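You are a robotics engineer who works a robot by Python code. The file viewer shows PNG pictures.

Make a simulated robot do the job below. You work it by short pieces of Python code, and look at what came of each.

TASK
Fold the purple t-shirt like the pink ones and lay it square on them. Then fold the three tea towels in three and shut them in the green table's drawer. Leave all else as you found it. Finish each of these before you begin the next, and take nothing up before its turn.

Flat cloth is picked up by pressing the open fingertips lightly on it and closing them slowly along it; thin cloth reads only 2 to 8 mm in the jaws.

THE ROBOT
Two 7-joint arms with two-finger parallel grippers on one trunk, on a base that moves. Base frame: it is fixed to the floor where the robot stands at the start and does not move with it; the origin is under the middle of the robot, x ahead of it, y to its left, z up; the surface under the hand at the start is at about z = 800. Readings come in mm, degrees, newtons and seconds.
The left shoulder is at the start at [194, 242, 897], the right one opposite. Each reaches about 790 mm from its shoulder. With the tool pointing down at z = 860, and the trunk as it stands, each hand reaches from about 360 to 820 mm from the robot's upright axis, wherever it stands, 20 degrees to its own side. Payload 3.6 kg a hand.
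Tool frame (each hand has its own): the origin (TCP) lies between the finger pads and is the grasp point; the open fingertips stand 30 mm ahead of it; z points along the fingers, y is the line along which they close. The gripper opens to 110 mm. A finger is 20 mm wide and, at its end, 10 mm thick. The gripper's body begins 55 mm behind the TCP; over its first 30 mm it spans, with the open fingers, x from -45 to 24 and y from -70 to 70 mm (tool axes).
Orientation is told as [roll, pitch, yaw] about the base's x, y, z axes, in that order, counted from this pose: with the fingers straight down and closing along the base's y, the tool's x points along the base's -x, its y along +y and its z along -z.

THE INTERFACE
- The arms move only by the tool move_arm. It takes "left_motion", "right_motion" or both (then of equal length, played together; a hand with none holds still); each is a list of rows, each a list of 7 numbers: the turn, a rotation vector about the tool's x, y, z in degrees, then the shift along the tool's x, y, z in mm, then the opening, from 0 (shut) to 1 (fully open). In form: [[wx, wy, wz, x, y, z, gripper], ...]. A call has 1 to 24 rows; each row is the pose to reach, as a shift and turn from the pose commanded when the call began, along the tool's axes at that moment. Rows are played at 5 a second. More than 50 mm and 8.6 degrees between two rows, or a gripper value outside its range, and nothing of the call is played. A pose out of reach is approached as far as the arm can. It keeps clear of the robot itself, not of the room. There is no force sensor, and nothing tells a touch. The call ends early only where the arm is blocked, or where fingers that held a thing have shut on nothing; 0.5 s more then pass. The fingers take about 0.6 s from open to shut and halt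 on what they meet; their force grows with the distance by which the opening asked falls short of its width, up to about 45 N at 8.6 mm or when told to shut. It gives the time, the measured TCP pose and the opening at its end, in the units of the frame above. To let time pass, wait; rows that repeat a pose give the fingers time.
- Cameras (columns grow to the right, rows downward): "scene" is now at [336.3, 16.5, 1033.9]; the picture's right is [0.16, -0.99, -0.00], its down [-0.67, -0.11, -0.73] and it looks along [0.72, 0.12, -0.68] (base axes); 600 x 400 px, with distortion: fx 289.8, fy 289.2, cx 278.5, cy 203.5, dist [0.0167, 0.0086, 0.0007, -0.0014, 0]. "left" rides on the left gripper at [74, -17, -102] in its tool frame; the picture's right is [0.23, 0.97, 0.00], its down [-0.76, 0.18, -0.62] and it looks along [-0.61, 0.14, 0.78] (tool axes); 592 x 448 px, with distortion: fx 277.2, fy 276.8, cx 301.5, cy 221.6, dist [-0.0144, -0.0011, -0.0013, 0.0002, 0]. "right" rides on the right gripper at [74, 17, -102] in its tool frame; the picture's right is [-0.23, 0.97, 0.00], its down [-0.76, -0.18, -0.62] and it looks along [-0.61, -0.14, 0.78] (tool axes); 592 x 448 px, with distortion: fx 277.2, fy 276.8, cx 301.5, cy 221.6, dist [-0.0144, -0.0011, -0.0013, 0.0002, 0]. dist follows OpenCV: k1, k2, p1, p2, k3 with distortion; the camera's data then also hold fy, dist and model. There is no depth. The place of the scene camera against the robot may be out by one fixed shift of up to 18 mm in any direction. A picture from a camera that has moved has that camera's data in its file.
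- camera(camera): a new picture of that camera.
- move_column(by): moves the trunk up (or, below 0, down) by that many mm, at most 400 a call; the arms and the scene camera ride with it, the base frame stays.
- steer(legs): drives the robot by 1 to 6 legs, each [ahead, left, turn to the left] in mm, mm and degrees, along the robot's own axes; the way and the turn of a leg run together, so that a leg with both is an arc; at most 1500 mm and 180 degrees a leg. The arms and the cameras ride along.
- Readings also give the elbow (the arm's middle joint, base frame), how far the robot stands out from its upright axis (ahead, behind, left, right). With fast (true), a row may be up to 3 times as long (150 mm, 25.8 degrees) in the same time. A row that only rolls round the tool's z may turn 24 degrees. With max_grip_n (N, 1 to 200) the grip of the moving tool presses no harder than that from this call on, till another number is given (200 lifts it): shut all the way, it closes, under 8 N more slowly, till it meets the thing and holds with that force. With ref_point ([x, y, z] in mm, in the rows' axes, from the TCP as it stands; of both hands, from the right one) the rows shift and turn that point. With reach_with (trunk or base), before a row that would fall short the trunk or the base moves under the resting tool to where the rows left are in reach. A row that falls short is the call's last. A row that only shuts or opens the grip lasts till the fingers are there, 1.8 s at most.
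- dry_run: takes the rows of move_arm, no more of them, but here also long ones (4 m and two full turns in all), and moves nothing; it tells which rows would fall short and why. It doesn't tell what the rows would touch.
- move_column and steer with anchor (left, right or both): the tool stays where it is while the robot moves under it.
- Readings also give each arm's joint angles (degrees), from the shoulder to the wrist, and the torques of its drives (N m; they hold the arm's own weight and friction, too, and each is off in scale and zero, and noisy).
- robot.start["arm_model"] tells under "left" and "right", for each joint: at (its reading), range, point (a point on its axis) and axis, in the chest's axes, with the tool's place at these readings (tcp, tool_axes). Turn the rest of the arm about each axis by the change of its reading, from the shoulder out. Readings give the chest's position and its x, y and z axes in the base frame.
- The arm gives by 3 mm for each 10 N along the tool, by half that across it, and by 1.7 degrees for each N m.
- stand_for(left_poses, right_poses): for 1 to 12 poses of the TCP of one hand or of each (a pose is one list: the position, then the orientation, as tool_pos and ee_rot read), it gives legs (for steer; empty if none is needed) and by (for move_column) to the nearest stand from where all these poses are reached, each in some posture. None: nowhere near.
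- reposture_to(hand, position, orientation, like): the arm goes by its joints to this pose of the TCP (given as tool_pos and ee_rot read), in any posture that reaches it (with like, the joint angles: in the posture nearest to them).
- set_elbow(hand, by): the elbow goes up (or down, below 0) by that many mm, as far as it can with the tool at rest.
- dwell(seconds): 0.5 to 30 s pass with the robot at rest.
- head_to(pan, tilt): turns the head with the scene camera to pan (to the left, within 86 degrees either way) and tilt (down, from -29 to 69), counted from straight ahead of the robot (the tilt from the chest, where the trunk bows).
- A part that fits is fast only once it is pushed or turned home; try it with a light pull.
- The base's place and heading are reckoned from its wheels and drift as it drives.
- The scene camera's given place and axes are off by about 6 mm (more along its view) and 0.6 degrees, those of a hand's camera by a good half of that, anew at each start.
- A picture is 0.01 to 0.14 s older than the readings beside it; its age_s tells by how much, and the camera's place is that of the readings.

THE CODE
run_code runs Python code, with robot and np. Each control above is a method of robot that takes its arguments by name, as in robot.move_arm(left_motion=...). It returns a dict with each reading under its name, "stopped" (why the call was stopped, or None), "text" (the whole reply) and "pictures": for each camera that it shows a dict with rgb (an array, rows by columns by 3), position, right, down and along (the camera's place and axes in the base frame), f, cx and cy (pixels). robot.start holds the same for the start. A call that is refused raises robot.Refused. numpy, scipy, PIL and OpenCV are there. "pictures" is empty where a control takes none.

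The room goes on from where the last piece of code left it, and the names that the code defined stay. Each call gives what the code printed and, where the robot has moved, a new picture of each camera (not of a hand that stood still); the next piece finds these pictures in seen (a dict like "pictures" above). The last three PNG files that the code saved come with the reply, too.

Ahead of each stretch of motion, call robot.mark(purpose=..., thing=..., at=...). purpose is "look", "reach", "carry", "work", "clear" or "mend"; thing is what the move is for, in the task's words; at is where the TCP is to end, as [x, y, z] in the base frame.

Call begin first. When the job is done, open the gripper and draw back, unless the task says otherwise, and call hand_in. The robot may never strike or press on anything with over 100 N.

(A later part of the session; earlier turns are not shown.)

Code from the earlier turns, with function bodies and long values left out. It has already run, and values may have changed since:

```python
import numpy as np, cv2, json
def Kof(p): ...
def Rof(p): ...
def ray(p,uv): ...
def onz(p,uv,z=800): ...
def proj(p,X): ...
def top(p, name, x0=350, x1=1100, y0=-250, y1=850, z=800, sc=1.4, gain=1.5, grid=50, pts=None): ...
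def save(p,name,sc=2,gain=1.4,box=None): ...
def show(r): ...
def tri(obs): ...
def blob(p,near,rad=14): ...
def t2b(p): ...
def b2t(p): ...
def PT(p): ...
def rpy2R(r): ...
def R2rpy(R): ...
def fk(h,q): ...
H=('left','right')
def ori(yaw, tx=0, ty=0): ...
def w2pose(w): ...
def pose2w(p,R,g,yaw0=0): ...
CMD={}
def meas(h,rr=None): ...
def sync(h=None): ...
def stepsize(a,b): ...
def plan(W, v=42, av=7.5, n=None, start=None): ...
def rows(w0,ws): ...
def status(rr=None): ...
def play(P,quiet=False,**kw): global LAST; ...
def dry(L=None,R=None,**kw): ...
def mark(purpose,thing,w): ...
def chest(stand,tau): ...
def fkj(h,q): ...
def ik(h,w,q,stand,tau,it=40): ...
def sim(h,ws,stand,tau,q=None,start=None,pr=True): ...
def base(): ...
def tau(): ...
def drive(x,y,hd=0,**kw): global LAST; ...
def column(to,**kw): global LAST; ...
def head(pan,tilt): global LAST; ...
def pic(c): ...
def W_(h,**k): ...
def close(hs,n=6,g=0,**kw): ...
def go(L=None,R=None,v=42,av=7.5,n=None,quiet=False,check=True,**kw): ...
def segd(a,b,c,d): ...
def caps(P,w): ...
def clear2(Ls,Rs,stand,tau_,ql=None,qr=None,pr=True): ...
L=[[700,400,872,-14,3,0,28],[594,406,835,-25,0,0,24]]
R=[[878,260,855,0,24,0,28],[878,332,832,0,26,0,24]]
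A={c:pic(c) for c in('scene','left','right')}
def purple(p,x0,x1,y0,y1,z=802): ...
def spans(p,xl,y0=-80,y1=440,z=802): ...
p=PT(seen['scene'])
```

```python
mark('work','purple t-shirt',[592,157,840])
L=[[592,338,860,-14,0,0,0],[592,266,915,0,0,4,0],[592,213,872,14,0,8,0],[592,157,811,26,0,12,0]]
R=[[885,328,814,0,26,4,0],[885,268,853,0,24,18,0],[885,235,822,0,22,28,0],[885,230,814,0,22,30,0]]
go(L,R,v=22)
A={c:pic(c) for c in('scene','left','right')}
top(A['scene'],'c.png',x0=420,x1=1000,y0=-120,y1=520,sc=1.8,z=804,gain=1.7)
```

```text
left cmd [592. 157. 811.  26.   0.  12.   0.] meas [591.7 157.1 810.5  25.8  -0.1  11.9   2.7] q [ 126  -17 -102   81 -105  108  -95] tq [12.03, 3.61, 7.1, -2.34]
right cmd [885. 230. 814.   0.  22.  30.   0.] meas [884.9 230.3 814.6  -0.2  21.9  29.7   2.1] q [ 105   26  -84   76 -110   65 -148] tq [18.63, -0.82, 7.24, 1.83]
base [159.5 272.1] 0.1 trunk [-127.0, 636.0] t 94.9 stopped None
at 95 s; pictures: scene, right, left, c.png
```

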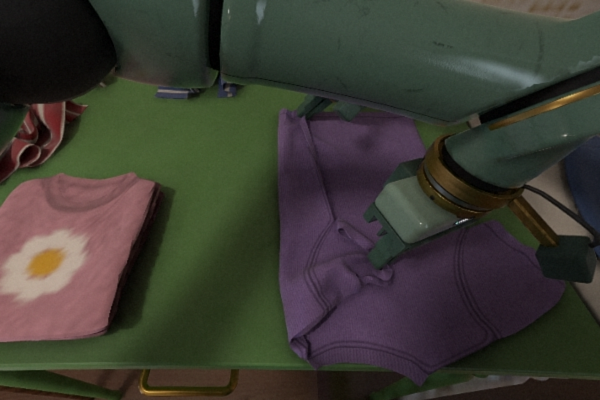

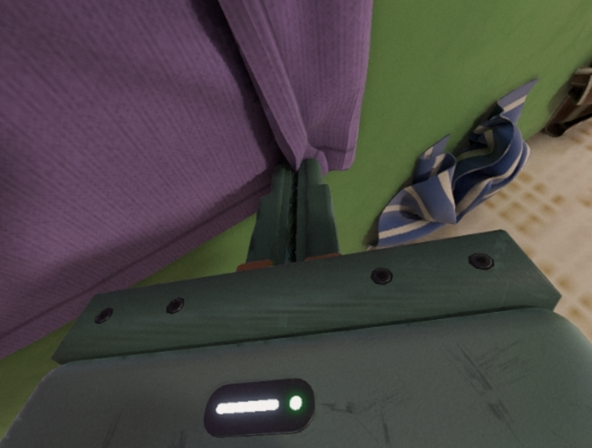

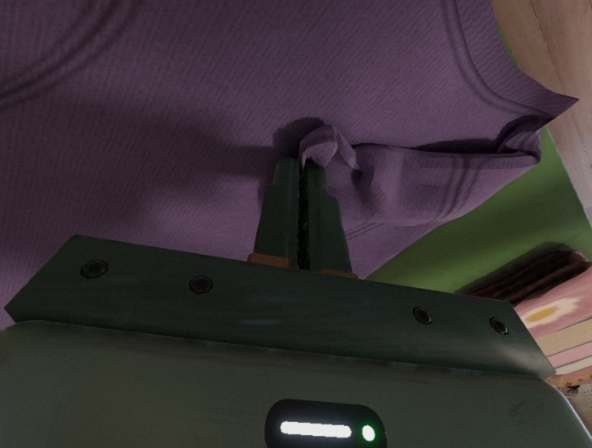

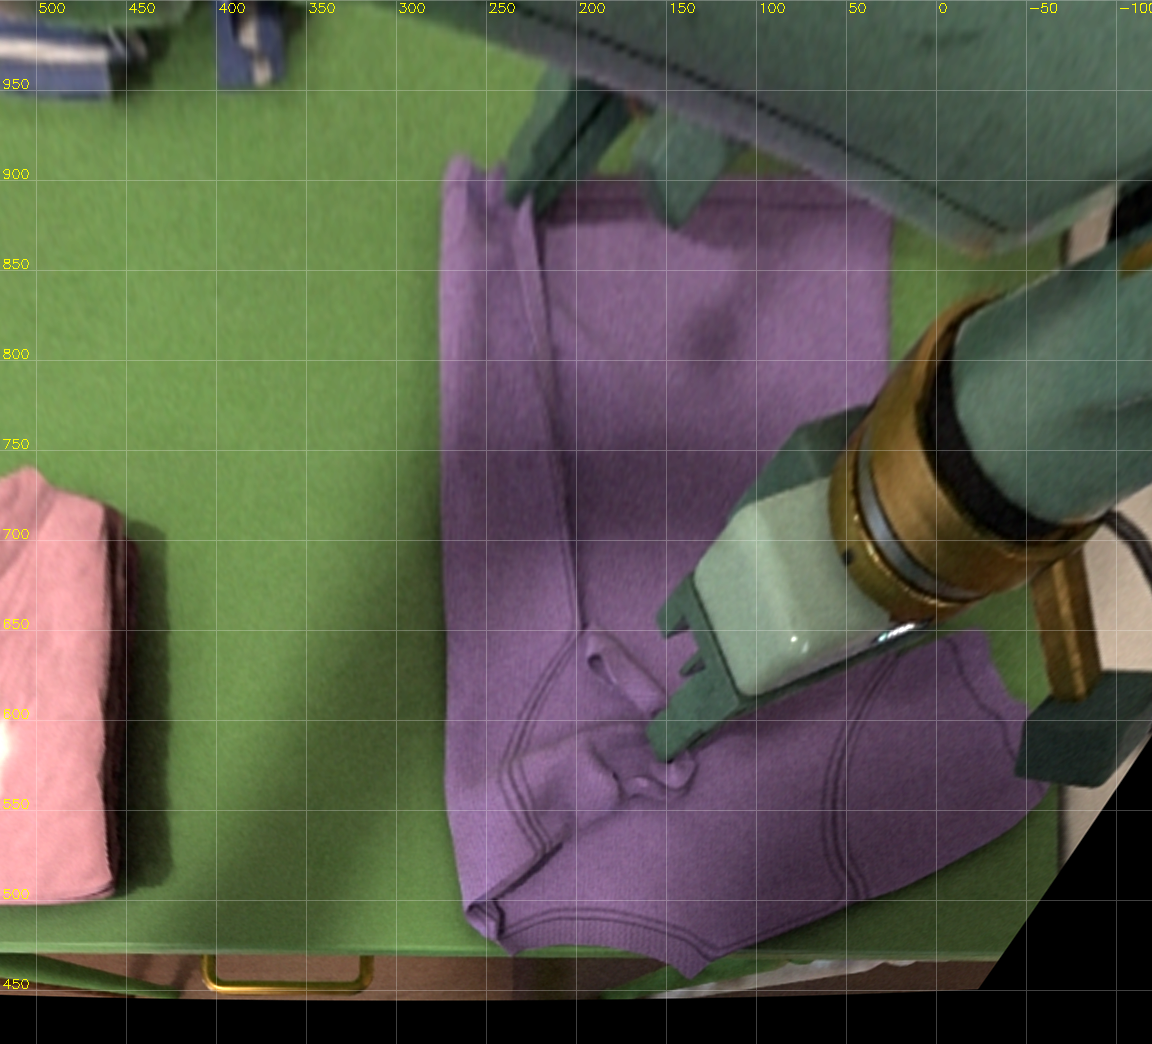

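```python
mark('clear','purple t-shirt',[700,330,930])
L=[W_('left',dy=-4,g=22),W_('left',dy=-22,dx=4,z=815,g=24),W_('left',dy=-15,z=870,ty=4,g=26),[680,330,910,10,8,0,26]]
R=[W_('right',dy=-4,g=22),W_('right',dy=-26,z=816,g=24),[860,160,870,-5,18,15,26],[720,20,900,-5,5,0,26]]
go(L,R,v=[20,15,35,45],n=[2,0,0,0])
A={c:pic(c) for c in('scene','left','right')}
top(A['scene'],'c.png',x0=420,x1=1000,y0=-120,y1=520,sc=1.8,z=804,gain=1.7)
```

```text
left cmd [680. 330. 910.  10.   8.   0.  26.] meas [679.6 330.7 909.8  10.    8.1   0.   24.5] q [ 136   23  -97  106 -107  103 -121] tq [13.65, 0.99, 6.65, -3.03]
right cmd [720.  20. 900.  -5.   5.   0.  26.] meas [719.9  20.  900.4  -5.1   5.   -0.1  25.1] q [ 136   51 -103  105 -112  109 -157] tq [14.43, -3.37, 6.57, -0.45]
base [159.5 272.1] 0.1 trunk [-127.0, 636.0] t 98.3 stopped None
at 98 s; pictures: scene, right, left, c.png
```

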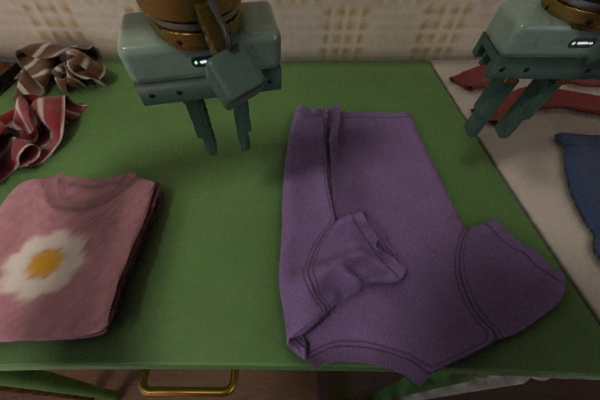

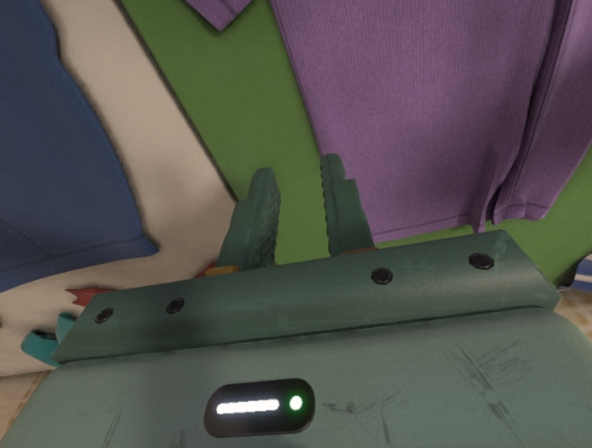

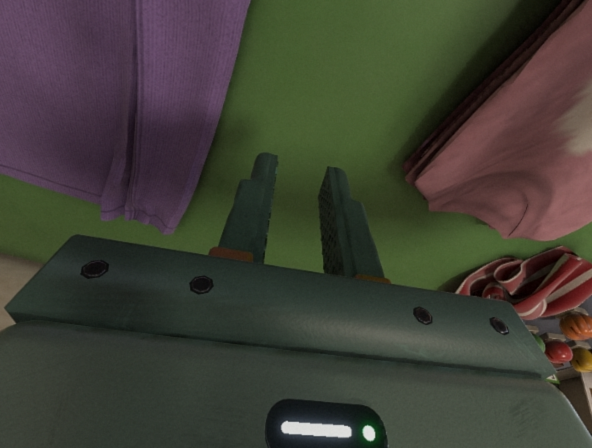

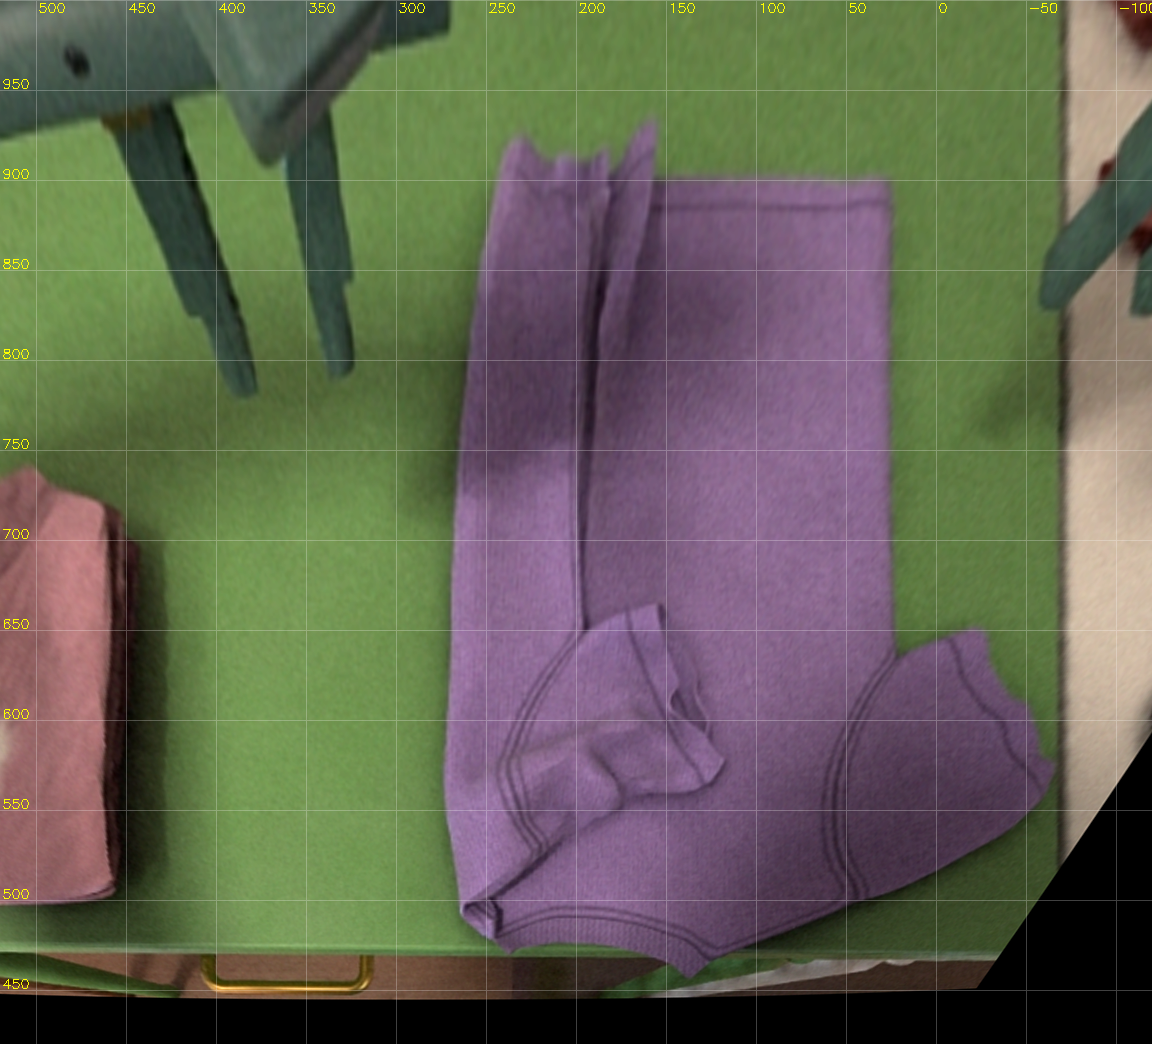

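```python
mark('mend','purple t-shirt',[885,182,860])
drive(160,100)
go([[800,175,880,0,14,0,60],[880,183,845,0,18,0,62]],[[620,-70,880,15,0,0,26],[597,-42,850,28,0,0,26]],v=40)
A={c:pic(c) for c in('scene','left','right')}
top(A['left'],'a.png',x0=760,x1=960,y0=80,y1=300,sc=5,z=800,grid=20,gain=2.2)
top(A['right'],'b.png',x0=500,x1=700,y0=-120,y1=80,sc=5,z=803,grid=20,gain=1.8)
```

```text
left cmd [679.6 149.6 909.7   9.9   8.   -0.1  26. ] meas [679.6 149.6 909.7   9.9   8.   -0.1  24.5] q [ 136   23  -97  106 -107  103 -121] tq [12.97, 1.18, 7.05, -2.77]
right cmd [ 719.4 -160.5  900.3   -5.2    4.9   -0.1   26. ] meas [ 719.4 -160.5  900.3   -5.2    4.9   -0.1   25.1] q [ 136   51 -103  105 -112  110 -157] tq [14.16, -2.81, 6.82, -0.44]
base [162.2  92.2] 0.2 trunk [-127.0, 636.0] t 100.1 stopped None
left cmd [880. 183. 845.   0.  18.   0.  62.] meas [880.  183.8 845.1  -0.1  18.1  -0.2  62.5] q [ 124   15 -106   68 -112   87 -152] tq [17.21, 1.63, 6.5, -1.78]
right cmd [597. -42. 850.  28.   0.   0.  26.] meas [597.  -41.6 849.9  28.1   0.   -0.1  25.1] q [ 129   40  -98  128 -107  103 -154] tq [12.85, -0.77, 6.33, 0.03]
base [162.2  92.2] 0.2 trunk [-127.0, 636.0] t 102.5 stopped None
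at 102 s; pictures: scene, right, left, a.png, b.png
```

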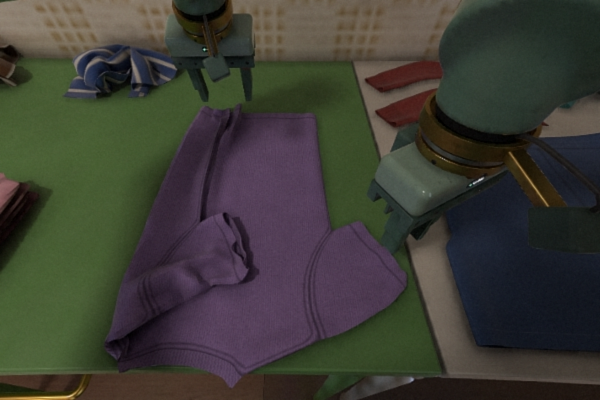

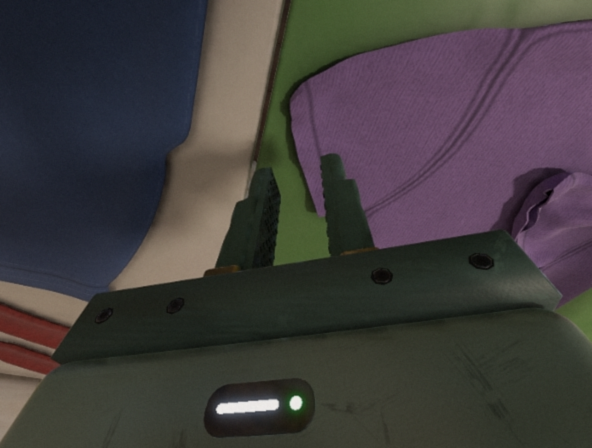

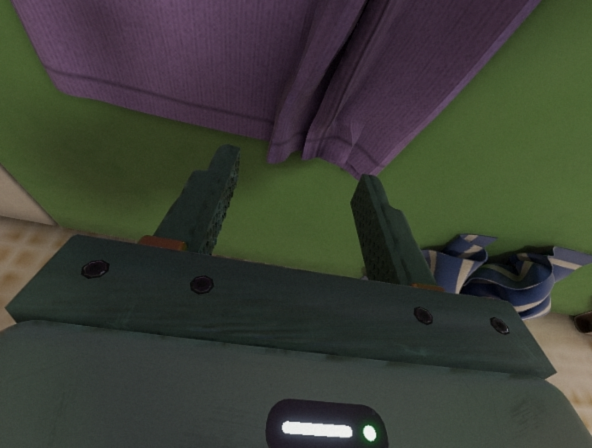

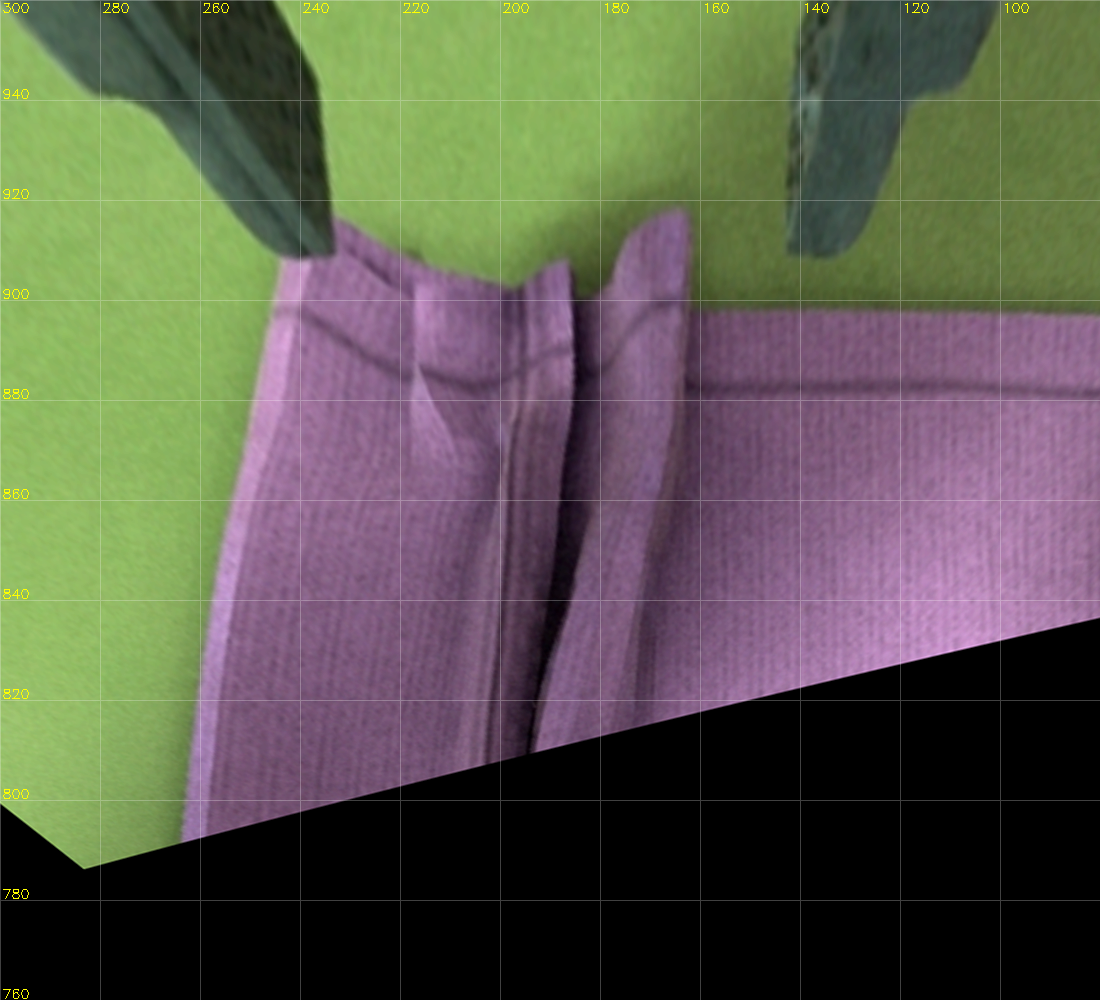

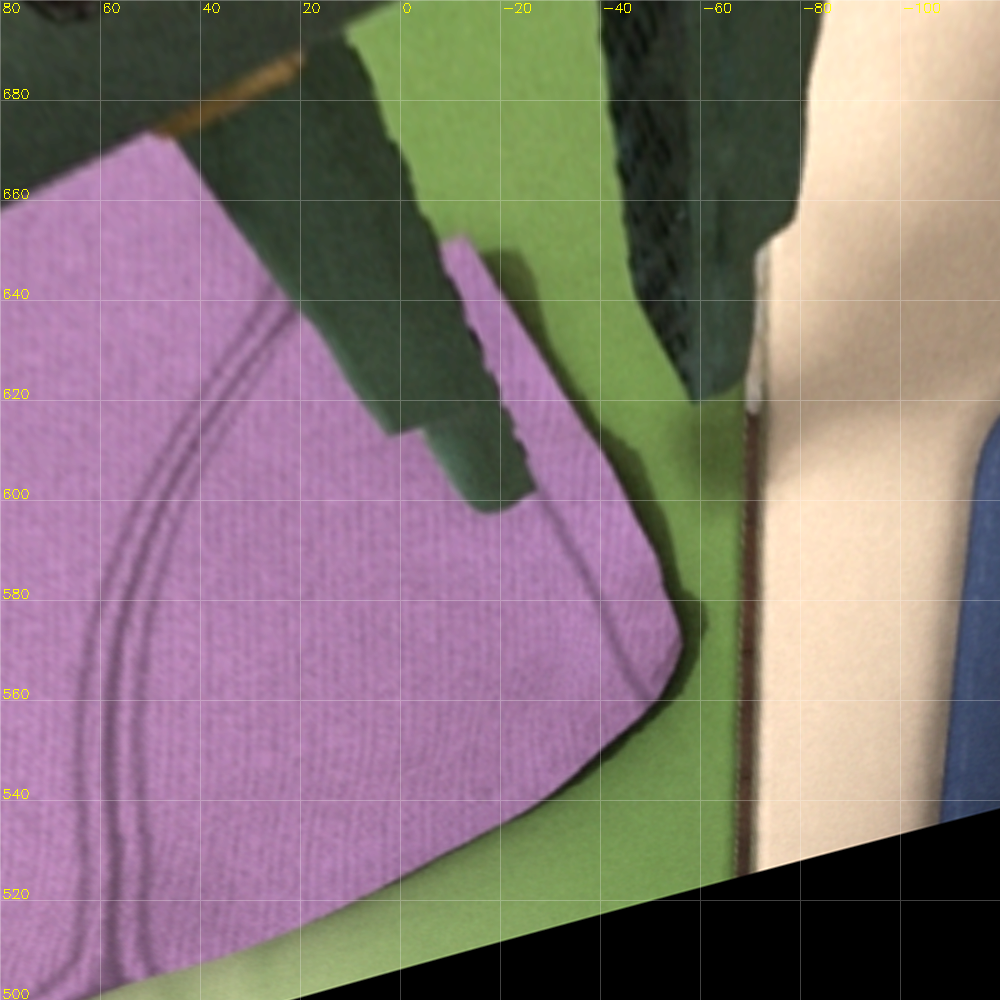

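```python
go([[882,181,815,0,18,2,62],[882,181,798.5,0,18,2,62]],v=[20,10])
go([[882,198,798.5,0,18,1.5,97]],n=[6])
A={c:pic(c) for c in('scene','left')}
top(A['scene'],'c.png',x0=420,x1=1000,y0=-120,y1=420,sc=1.8,z=804,gain=1.7)
```

```text
left cmd [882.  181.  798.5   0.   18.    2.   62. ] meas [882.1 181.8 799.1  -0.1  17.9   2.   59.7] q [ 120   13 -108   66 -115   84 -150] tq [16.71, 0.22, 5.64, -1.81]
right cmd [597. -42. 850.  28.   0.   0.  26.] meas [596.9 -41.6 850.   28.1   0.   -0.1  25.1] q [ 129   40  -98  128 -107  103 -154] tq [12.1, -1.25, 6.09, -0.24]
base [162.1  92.1] 0.2 trunk [-127.0, 636.0] t 103.8 stopped None
left cmd [882.  198.  798.5   0.   18.    1.5  97. ] meas [881.5 198.1 799.3  -0.   17.8   1.6  97.1] q [ 120   16 -108   68 -115   83 -150] tq [16.63, 1.53, 5.94, -1.5]
right cmd [597. -42. 850.  28.   0.   0.  26.] meas [596.9 -41.7 850.   28.1   0.    0.   25.1] q [ 129   40  -98  128 -107  103 -154] tq [12.81, -1.19, 6.01, -0.25]
base [162.2  92.1] 0.2 trunk [-127.0, 636.0] t 105.5 stopped None
at 106 s; pictures: scene, left, c.png
```

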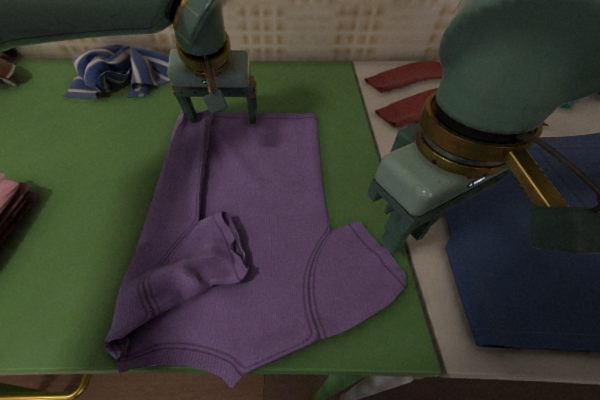

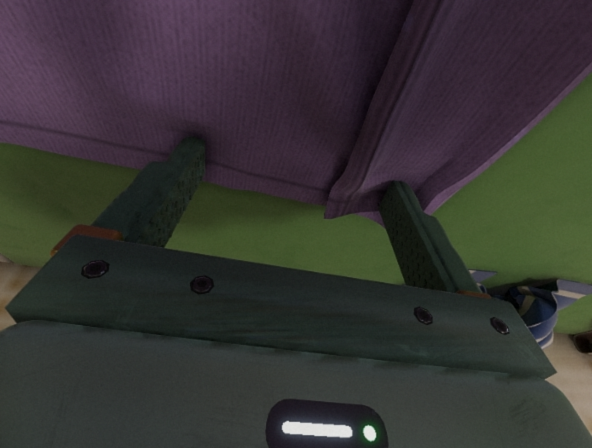

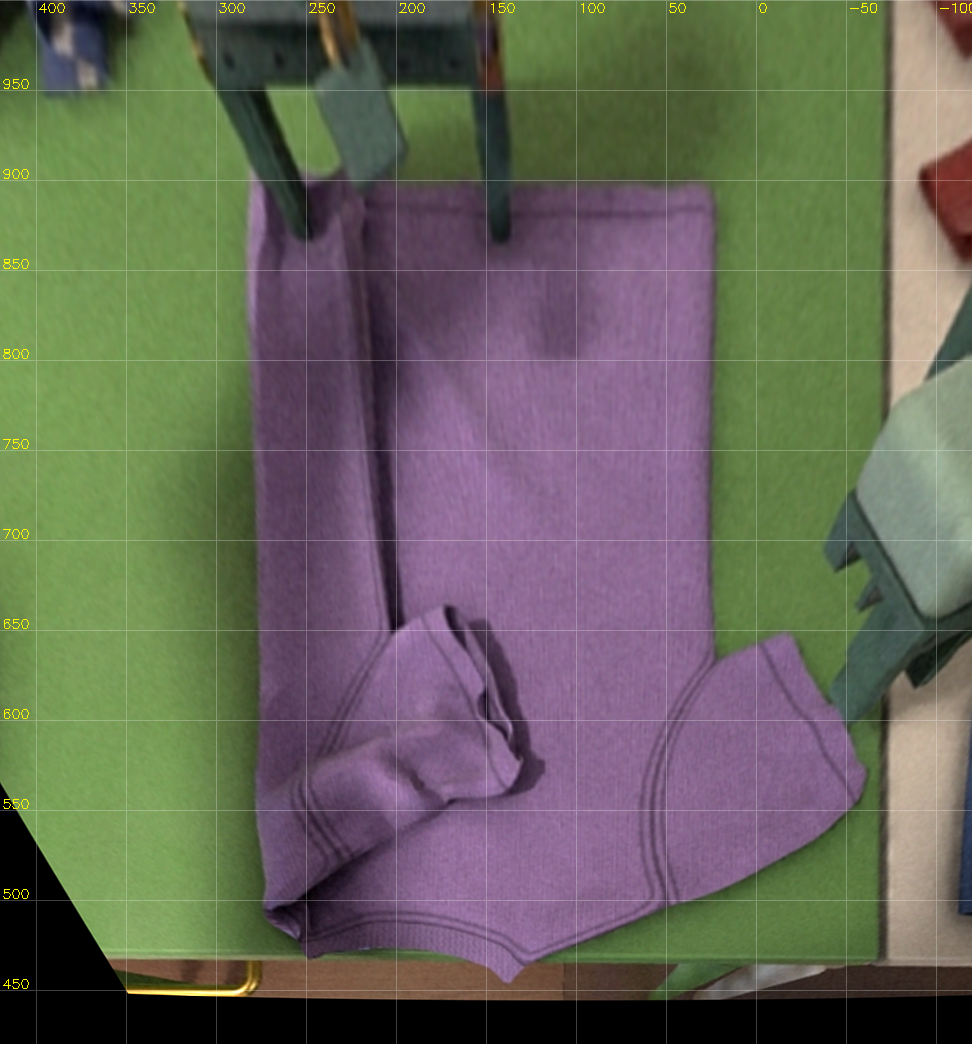

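```python
mark('reach','purple t-shirt',[870,35,830])
L=[W_('left',z=830),[880,80,845,0,24,0,34],[879,35,820,0,26,0,26],[879,35,798.5,0,26,0,26]]
R=[W_('right',z=846),[595,-38,835,28,0,0,26],[593,-35,818,28,0,0,26],[593,-35,800,28,0,0,26]]
go(L,R,v=[25,45,30,12])
A={c:pic(c) for c in('left','right')}
save(A['left'],'a.png',3,gain=2,box=(150,60,450,280));save(A['right'],'b.png',3,gain=2,box=(150,60,450,280))
```

```text
left cmd [879.   35.  798.5   0.   26.    0.   26. ] meas [878.7  35.3 800.3  -0.1  26.1   0.2  25.8] q [ 118   -8 -108   52 -119   80 -138] tq [15.06, 1.93, 4.78, -1.42]
right cmd [593. -35. 800.  28.   0.   0.  26.] meas [592.7 -34.9 801.5  28.2   0.1   0.   25.1] q [ 123   38 -101  129 -114   98 -148] tq [11.43, -0.64, 5.17, 0.53]
base [162.1  92.1] 0.2 trunk [-127.0, 636.0] t 107.9 stopped None
at 108 s; pictures: scene, right, left, a.png, b.png
```

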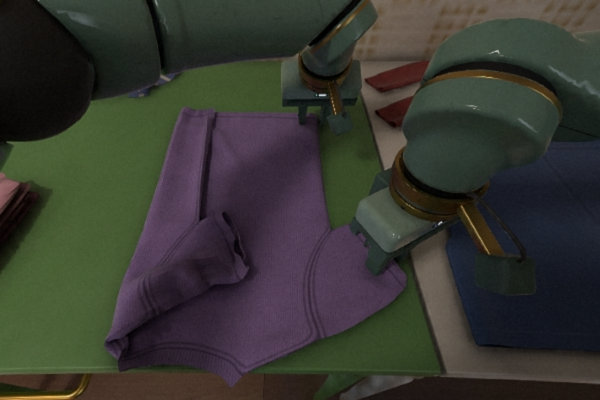

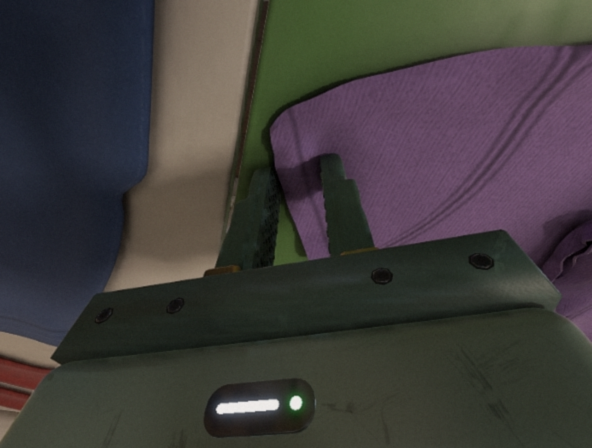

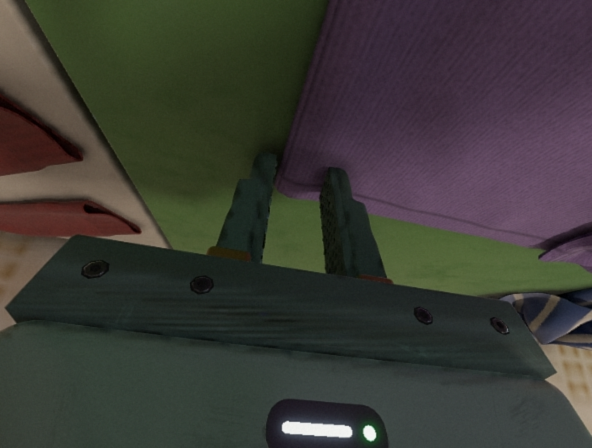

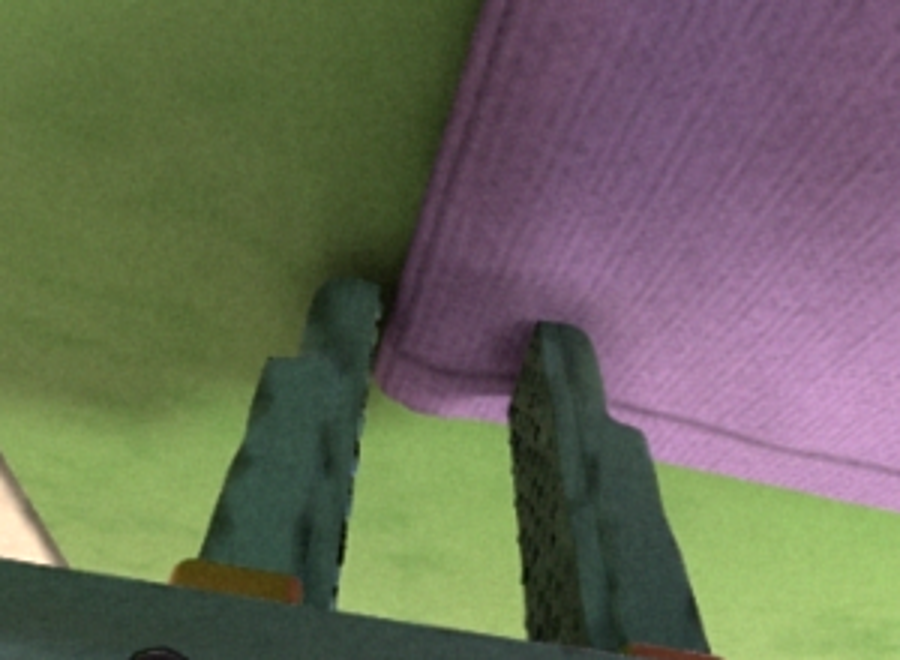

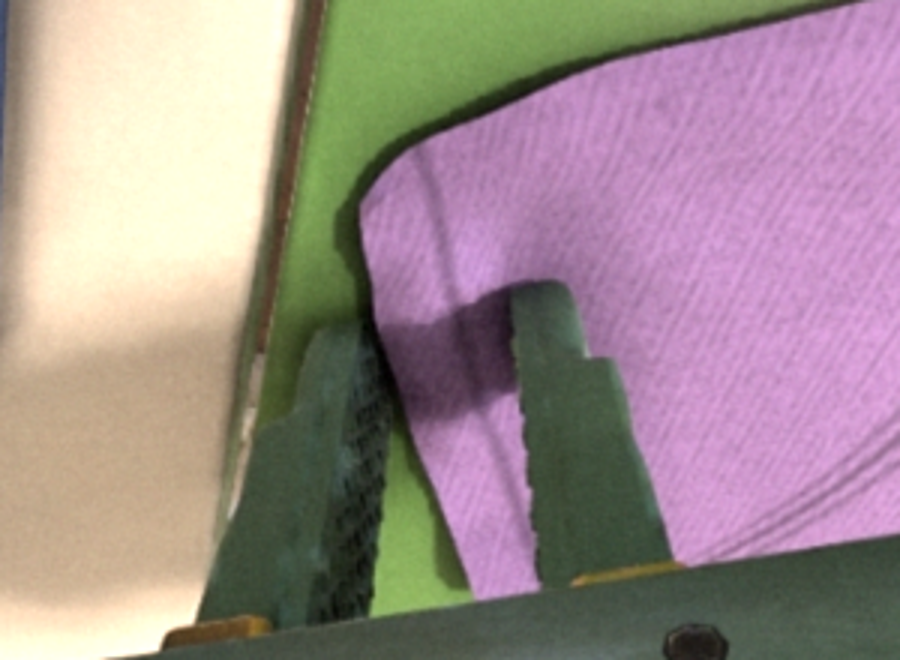

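```python
mark('work','purple t-shirt',CMD['right'])
close(H,n=4)
p=pic('scene');spans(p,[490,510,550,660,700,780,860,890],z=806)
```

```text
left cmd [879.   35.  798.5   0.   26.    0.    0. ] meas [878.7  35.5 800.2   0.1  26.3   0.3   2.9] q [ 118   -8 -108   53 -119   80 -137] tq [14.7, 1.89, 4.79, -1.28]
right cmd [593. -35. 800.  28.   0.   0.   0.] meas [592.6 -34.3 801.4  28.2  -0.1   0.    3. ] q [ 123   38 -101  129 -113   98 -148] tq [11.61, -0.82, 4.85, 0.51]
base [162.2  92.1] 0.2 trunk [-127.0, 636.0] t 110.3 stopped None
490 69.0 262.0 w 193.0 c 165.5
510 16.0 264.0 w 248.0 c 140.0
550 -51.0 270.0 w 321.0 c 109.5
660 18.0 270.0 w 252.0 c 144.0
700 20.0 270.0 w 250.0 c 145.0
780 20.0 270.0 w 250.0 c 145.0
860 31.0 270.0 w 239.0 c 150.5
890 45.0 270.0 w 225.0 c 157.5
at 110 s; pictures: scene, right, left
```

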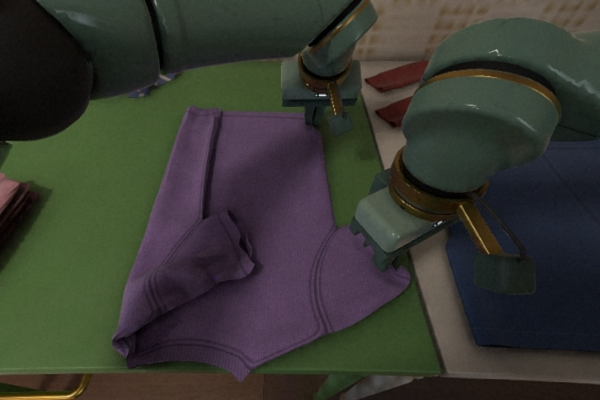

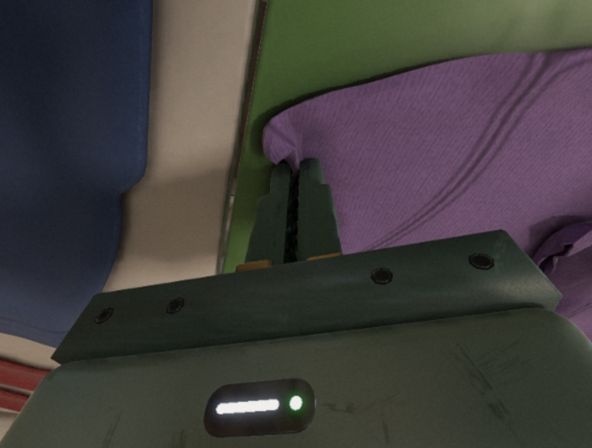

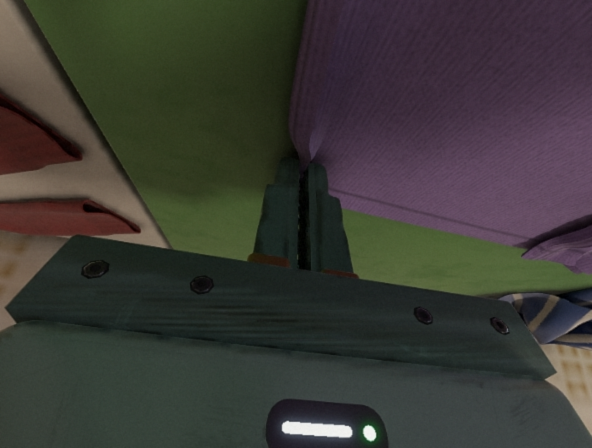

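```python
mark('work','purple t-shirt',[592,212,855])
R=[[593,32,864,14,0,0,0],[593,103,920,0,0,-4,0],[593,157,882,-14,0,-8,0],[593,212,826,-26,0,-12,0]]
L=[[879,40,809,0,26,-4,0],[879,101,849,0,24,-18,0],[879,137,820,0,22,-28,0],[879,143,812,0,22,-30,0]]
go(L,R,v=22)
A={c:pic(c) for c in('scene','left','right')}
top(A['scene'],'c.png',x0=420,x1=1000,y0=-120,y1=420,sc=1.8,z=806,gain=1.7)
spans(A['scene'],[490,510,550,660,700,780,860,890],z=806)
```

```text
left cmd [879. 143. 812.   0.  22. -30.   0.] meas [878.9 143.1 812.2   0.1  22.1 -29.7   2.7] q [ 107   28  -89   78 -107   61 -147] tq [17.27, 0.44, 7.8, 0.14]
right cmd [593. 212. 826. -26.   0. -12.   0.] meas [592.6 212.3 826.  -25.9   0.2 -11.8   3. ] q [ 126  -17  -99   79 -108  112  -97] tq [13.07, 2.69, 6.78, -0.37]
base [162.2  92.1] 0.2 trunk [-127.0, 636.0] t 114.4 stopped None
490 96.0 262.0 w 166.0 c 179.0
510 96.0 265.0 w 169.0 c 180.5
550 93.0 271.0 w 178.0 c 182.0
660 91.0 240.0 w 149.0 c 165.5
700 93.0 240.0 w 147.0 c 166.5
780 94.0 271.0 w 177.0 c 182.5
860 95.0 270.0 w 175.0 c 182.5
890 96.0 270.0 w 174.0 c 183.0
at 115 s; pictures: scene, right, left, c.png
```

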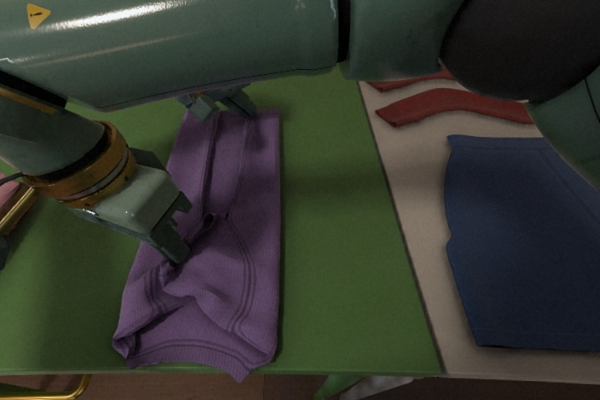

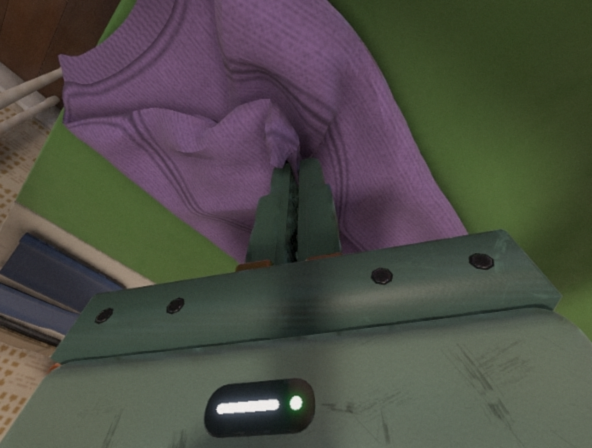

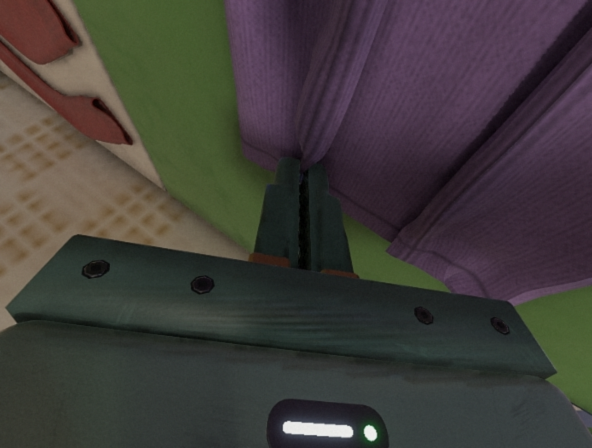

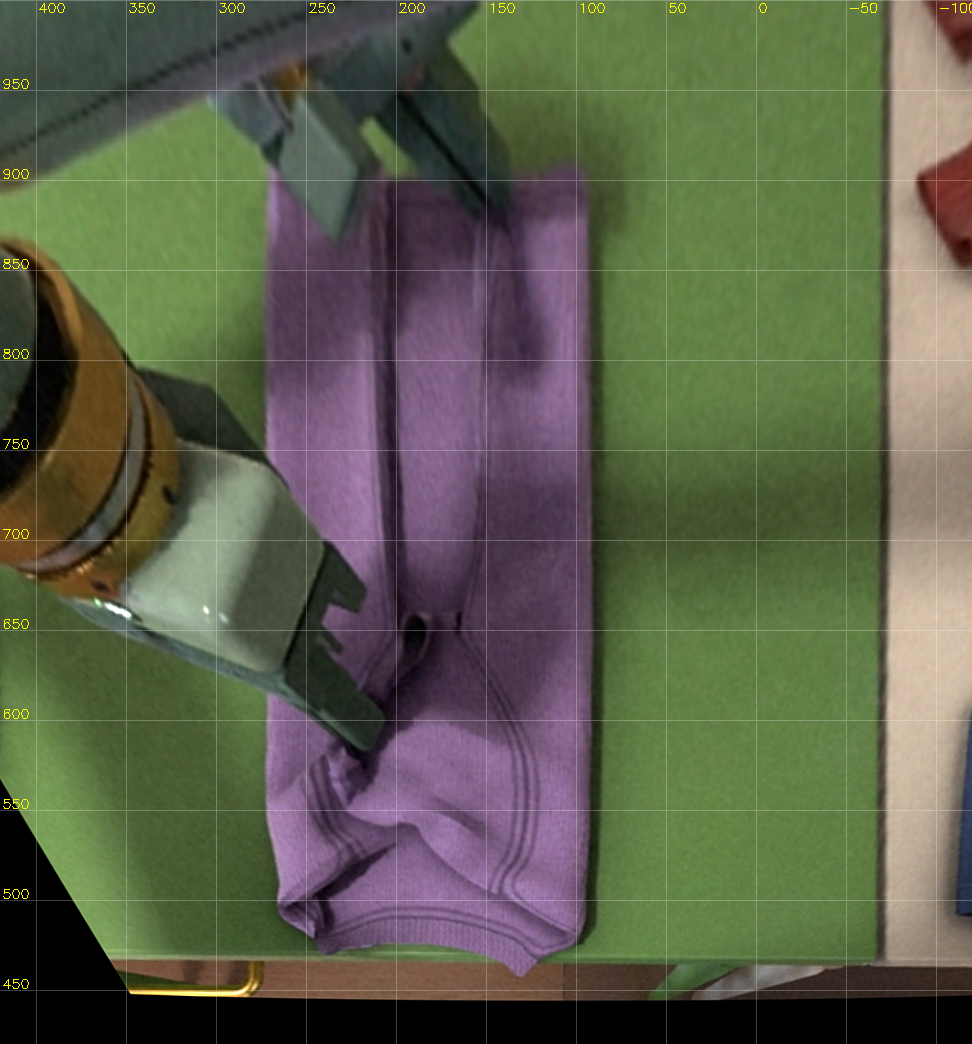

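```python
mark('clear','purple t-shirt',[800,200,930])
L=[W_('left',dy=4,z=816,g=18),W_('left',dy=18,z=824,g=22),[860,190,880,20,14,-26,28],[830,200,900,45,6,-24,30]]
R=[W_('right',dy=4,z=829,g=20),W_('right',dy=20,dx=4,z=834,g=24),[610,180,890,-35,0,0,28],[680,20,910,-55,0,14,30]]
go(L,R,v=[20,15,35,45],n=[2,0,0,0])
mark('reach','purple t-shirt',[887,234,830])
drive(162,180)
A={c:pic(c) for c in('scene','left','right')}
top(A['scene'],'c.png',x0=420,x1=1000,y0=-120,y1=420,sc=1.8,z=806,gain=1.7)
spans(A['scene'],[490,510,550,660,700,780,860,890],z=806)
```

```text
left cmd [830. 200. 900.  45.   6. -24.  30.] meas [830.1 200.1 899.9  45.2   6.  -24.1  29.6] q [ 120   30  -90   74  -97   92 -118] tq [17.15, -0.23, 7.14, -1.13]
right cmd [680.  20. 910. -55.   0.  14.  30.] meas [679.5  20.1 909.9 -54.9   0.1  14.1  30. ] q [ 122   34  -83  106 -106  105  -84] tq [15.6, -0.69, 6.91, -0.12]
base [162.2  92.1] 0.2 trunk [-127.0, 636.0] t 117.6 stopped None
left cmd [829.5 284.6 899.9  44.9   5.9 -24.1  30. ] meas [829.5 284.6 899.9  44.9   5.9 -24.1  29.6] q [ 120   31  -90   74  -97   92 -118] tq [16.73, 0.76, 7.4, -0.83]
right cmd [679.2 105.2 910.1 -54.9   0.2  13.8  30. ] meas [679.2 105.2 910.1 -54.9   0.2  13.8  30. ] q [ 122   33  -83  106 -106  105  -84] tq [15.04, -1.04, 6.98, 0.13]
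base [161.5 177.6] 0.1 trunk [-126.0, 637.0] t 119.0 stopped None
490 93.0 258.0 w 165.0 c 175.5
510 93.0 261.0 w 168.0 c 177.0
550 90.0 268.0 w 178.0 c 179.0
660 89.0 269.0 w 180.0 c 179.0
700 89.0 269.0 w 180.0 c 179.0
780 90.0 270.0 w 180.0 c 180.0
860 90.0 270.0 w 180.0 c 180.0
890 91.0 268.0 w 177.0 c 179.5
at 119 s; pictures: scene, right, left, c.png
```

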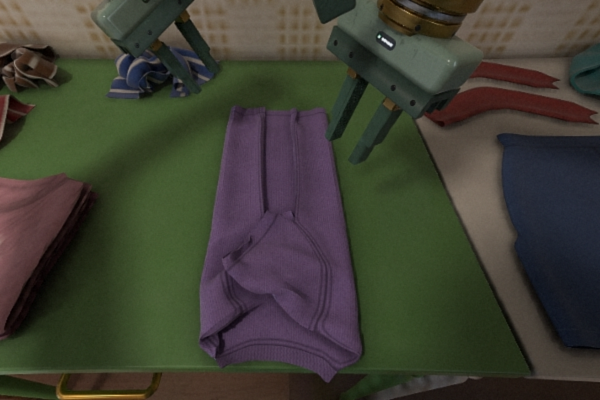

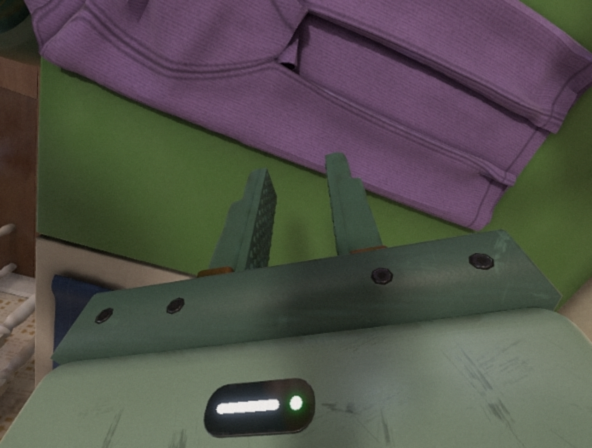

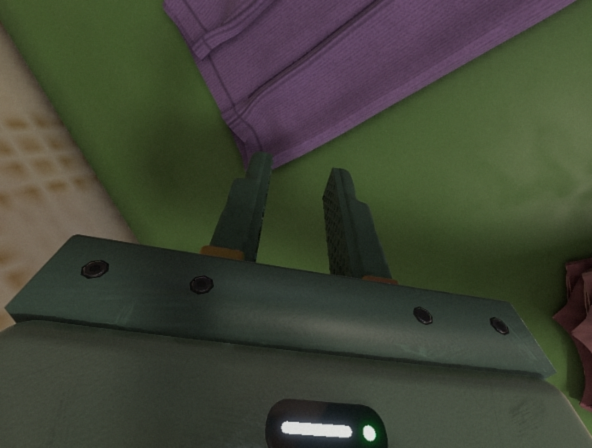

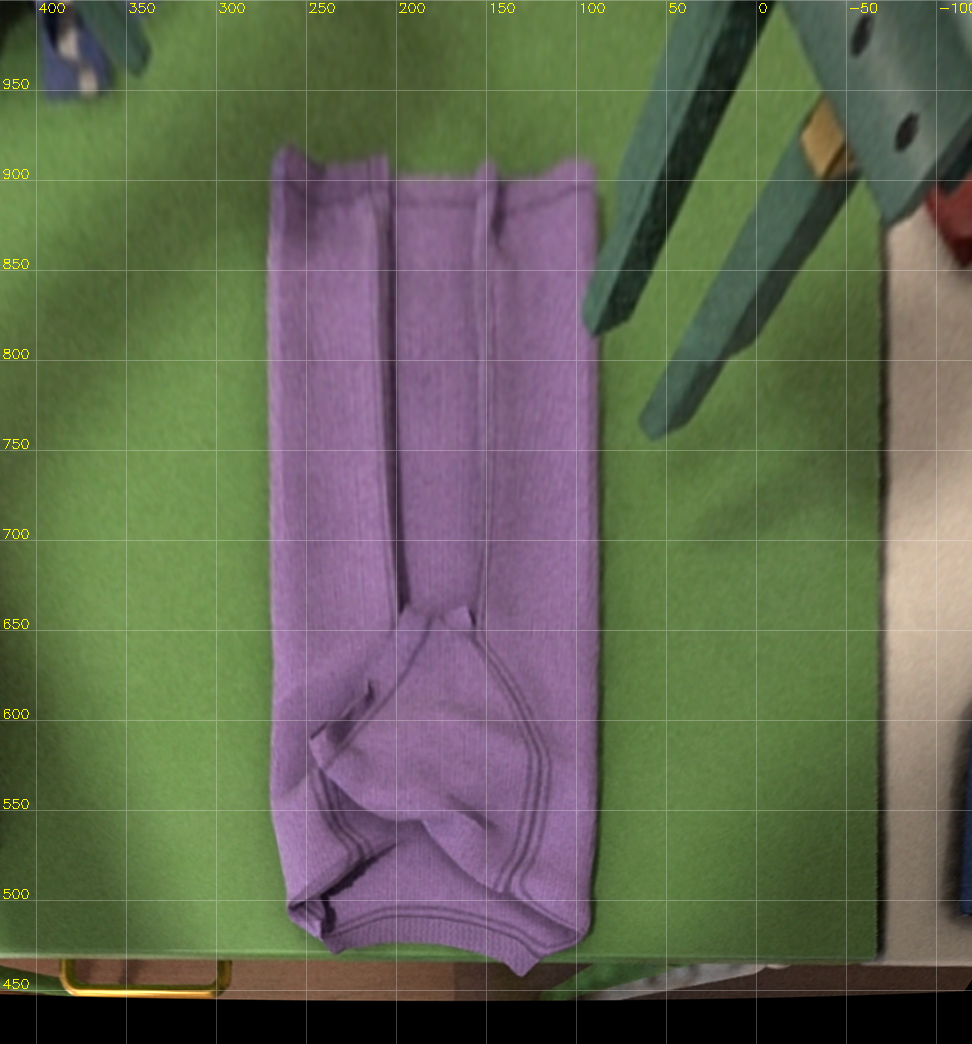

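```python
go([[870,250,865,75,2,-24,30],[886,231,830,90,0,-24,30]],[[830,115,870,-78,0,22,30],[886,129,834,-90,0,24,30]],v=[45,25])
A={c:pic(c) for c in('left','right')}
top(A['left'],'a.png',x0=820,x1=960,y0=140,y1=320,sc=5,z=802,grid=20,gain=2)
top(A['right'],'b.png',x0=820,x1=960,y0=40,y1=220,sc=5,z=807,grid=20,gain=2)
```

```text
left cmd [886. 231. 830.  90.   0. -24.  30.] meas [885.1 229.6 830.5  89.8  -0.4 -24.1  29.6] q [113   7 -92  34 -95  97 -94] tq [18.87, 1.51, 4.72, -0.05]
right cmd [886. 129. 834. -90.   0.  24.  30.] meas [885.6 128.3 834.1 -89.9  -0.2  23.9  30. ] q [ 112    6  -85   33 -103  100  -94] tq [20.61, -0.45, 4.56, 1.74]
base [161.6 177.8] 0.1 trunk [-126.0, 637.0] t 121.0 stopped None
at 121 s; pictures: scene, right, left, a.png, b.png
```

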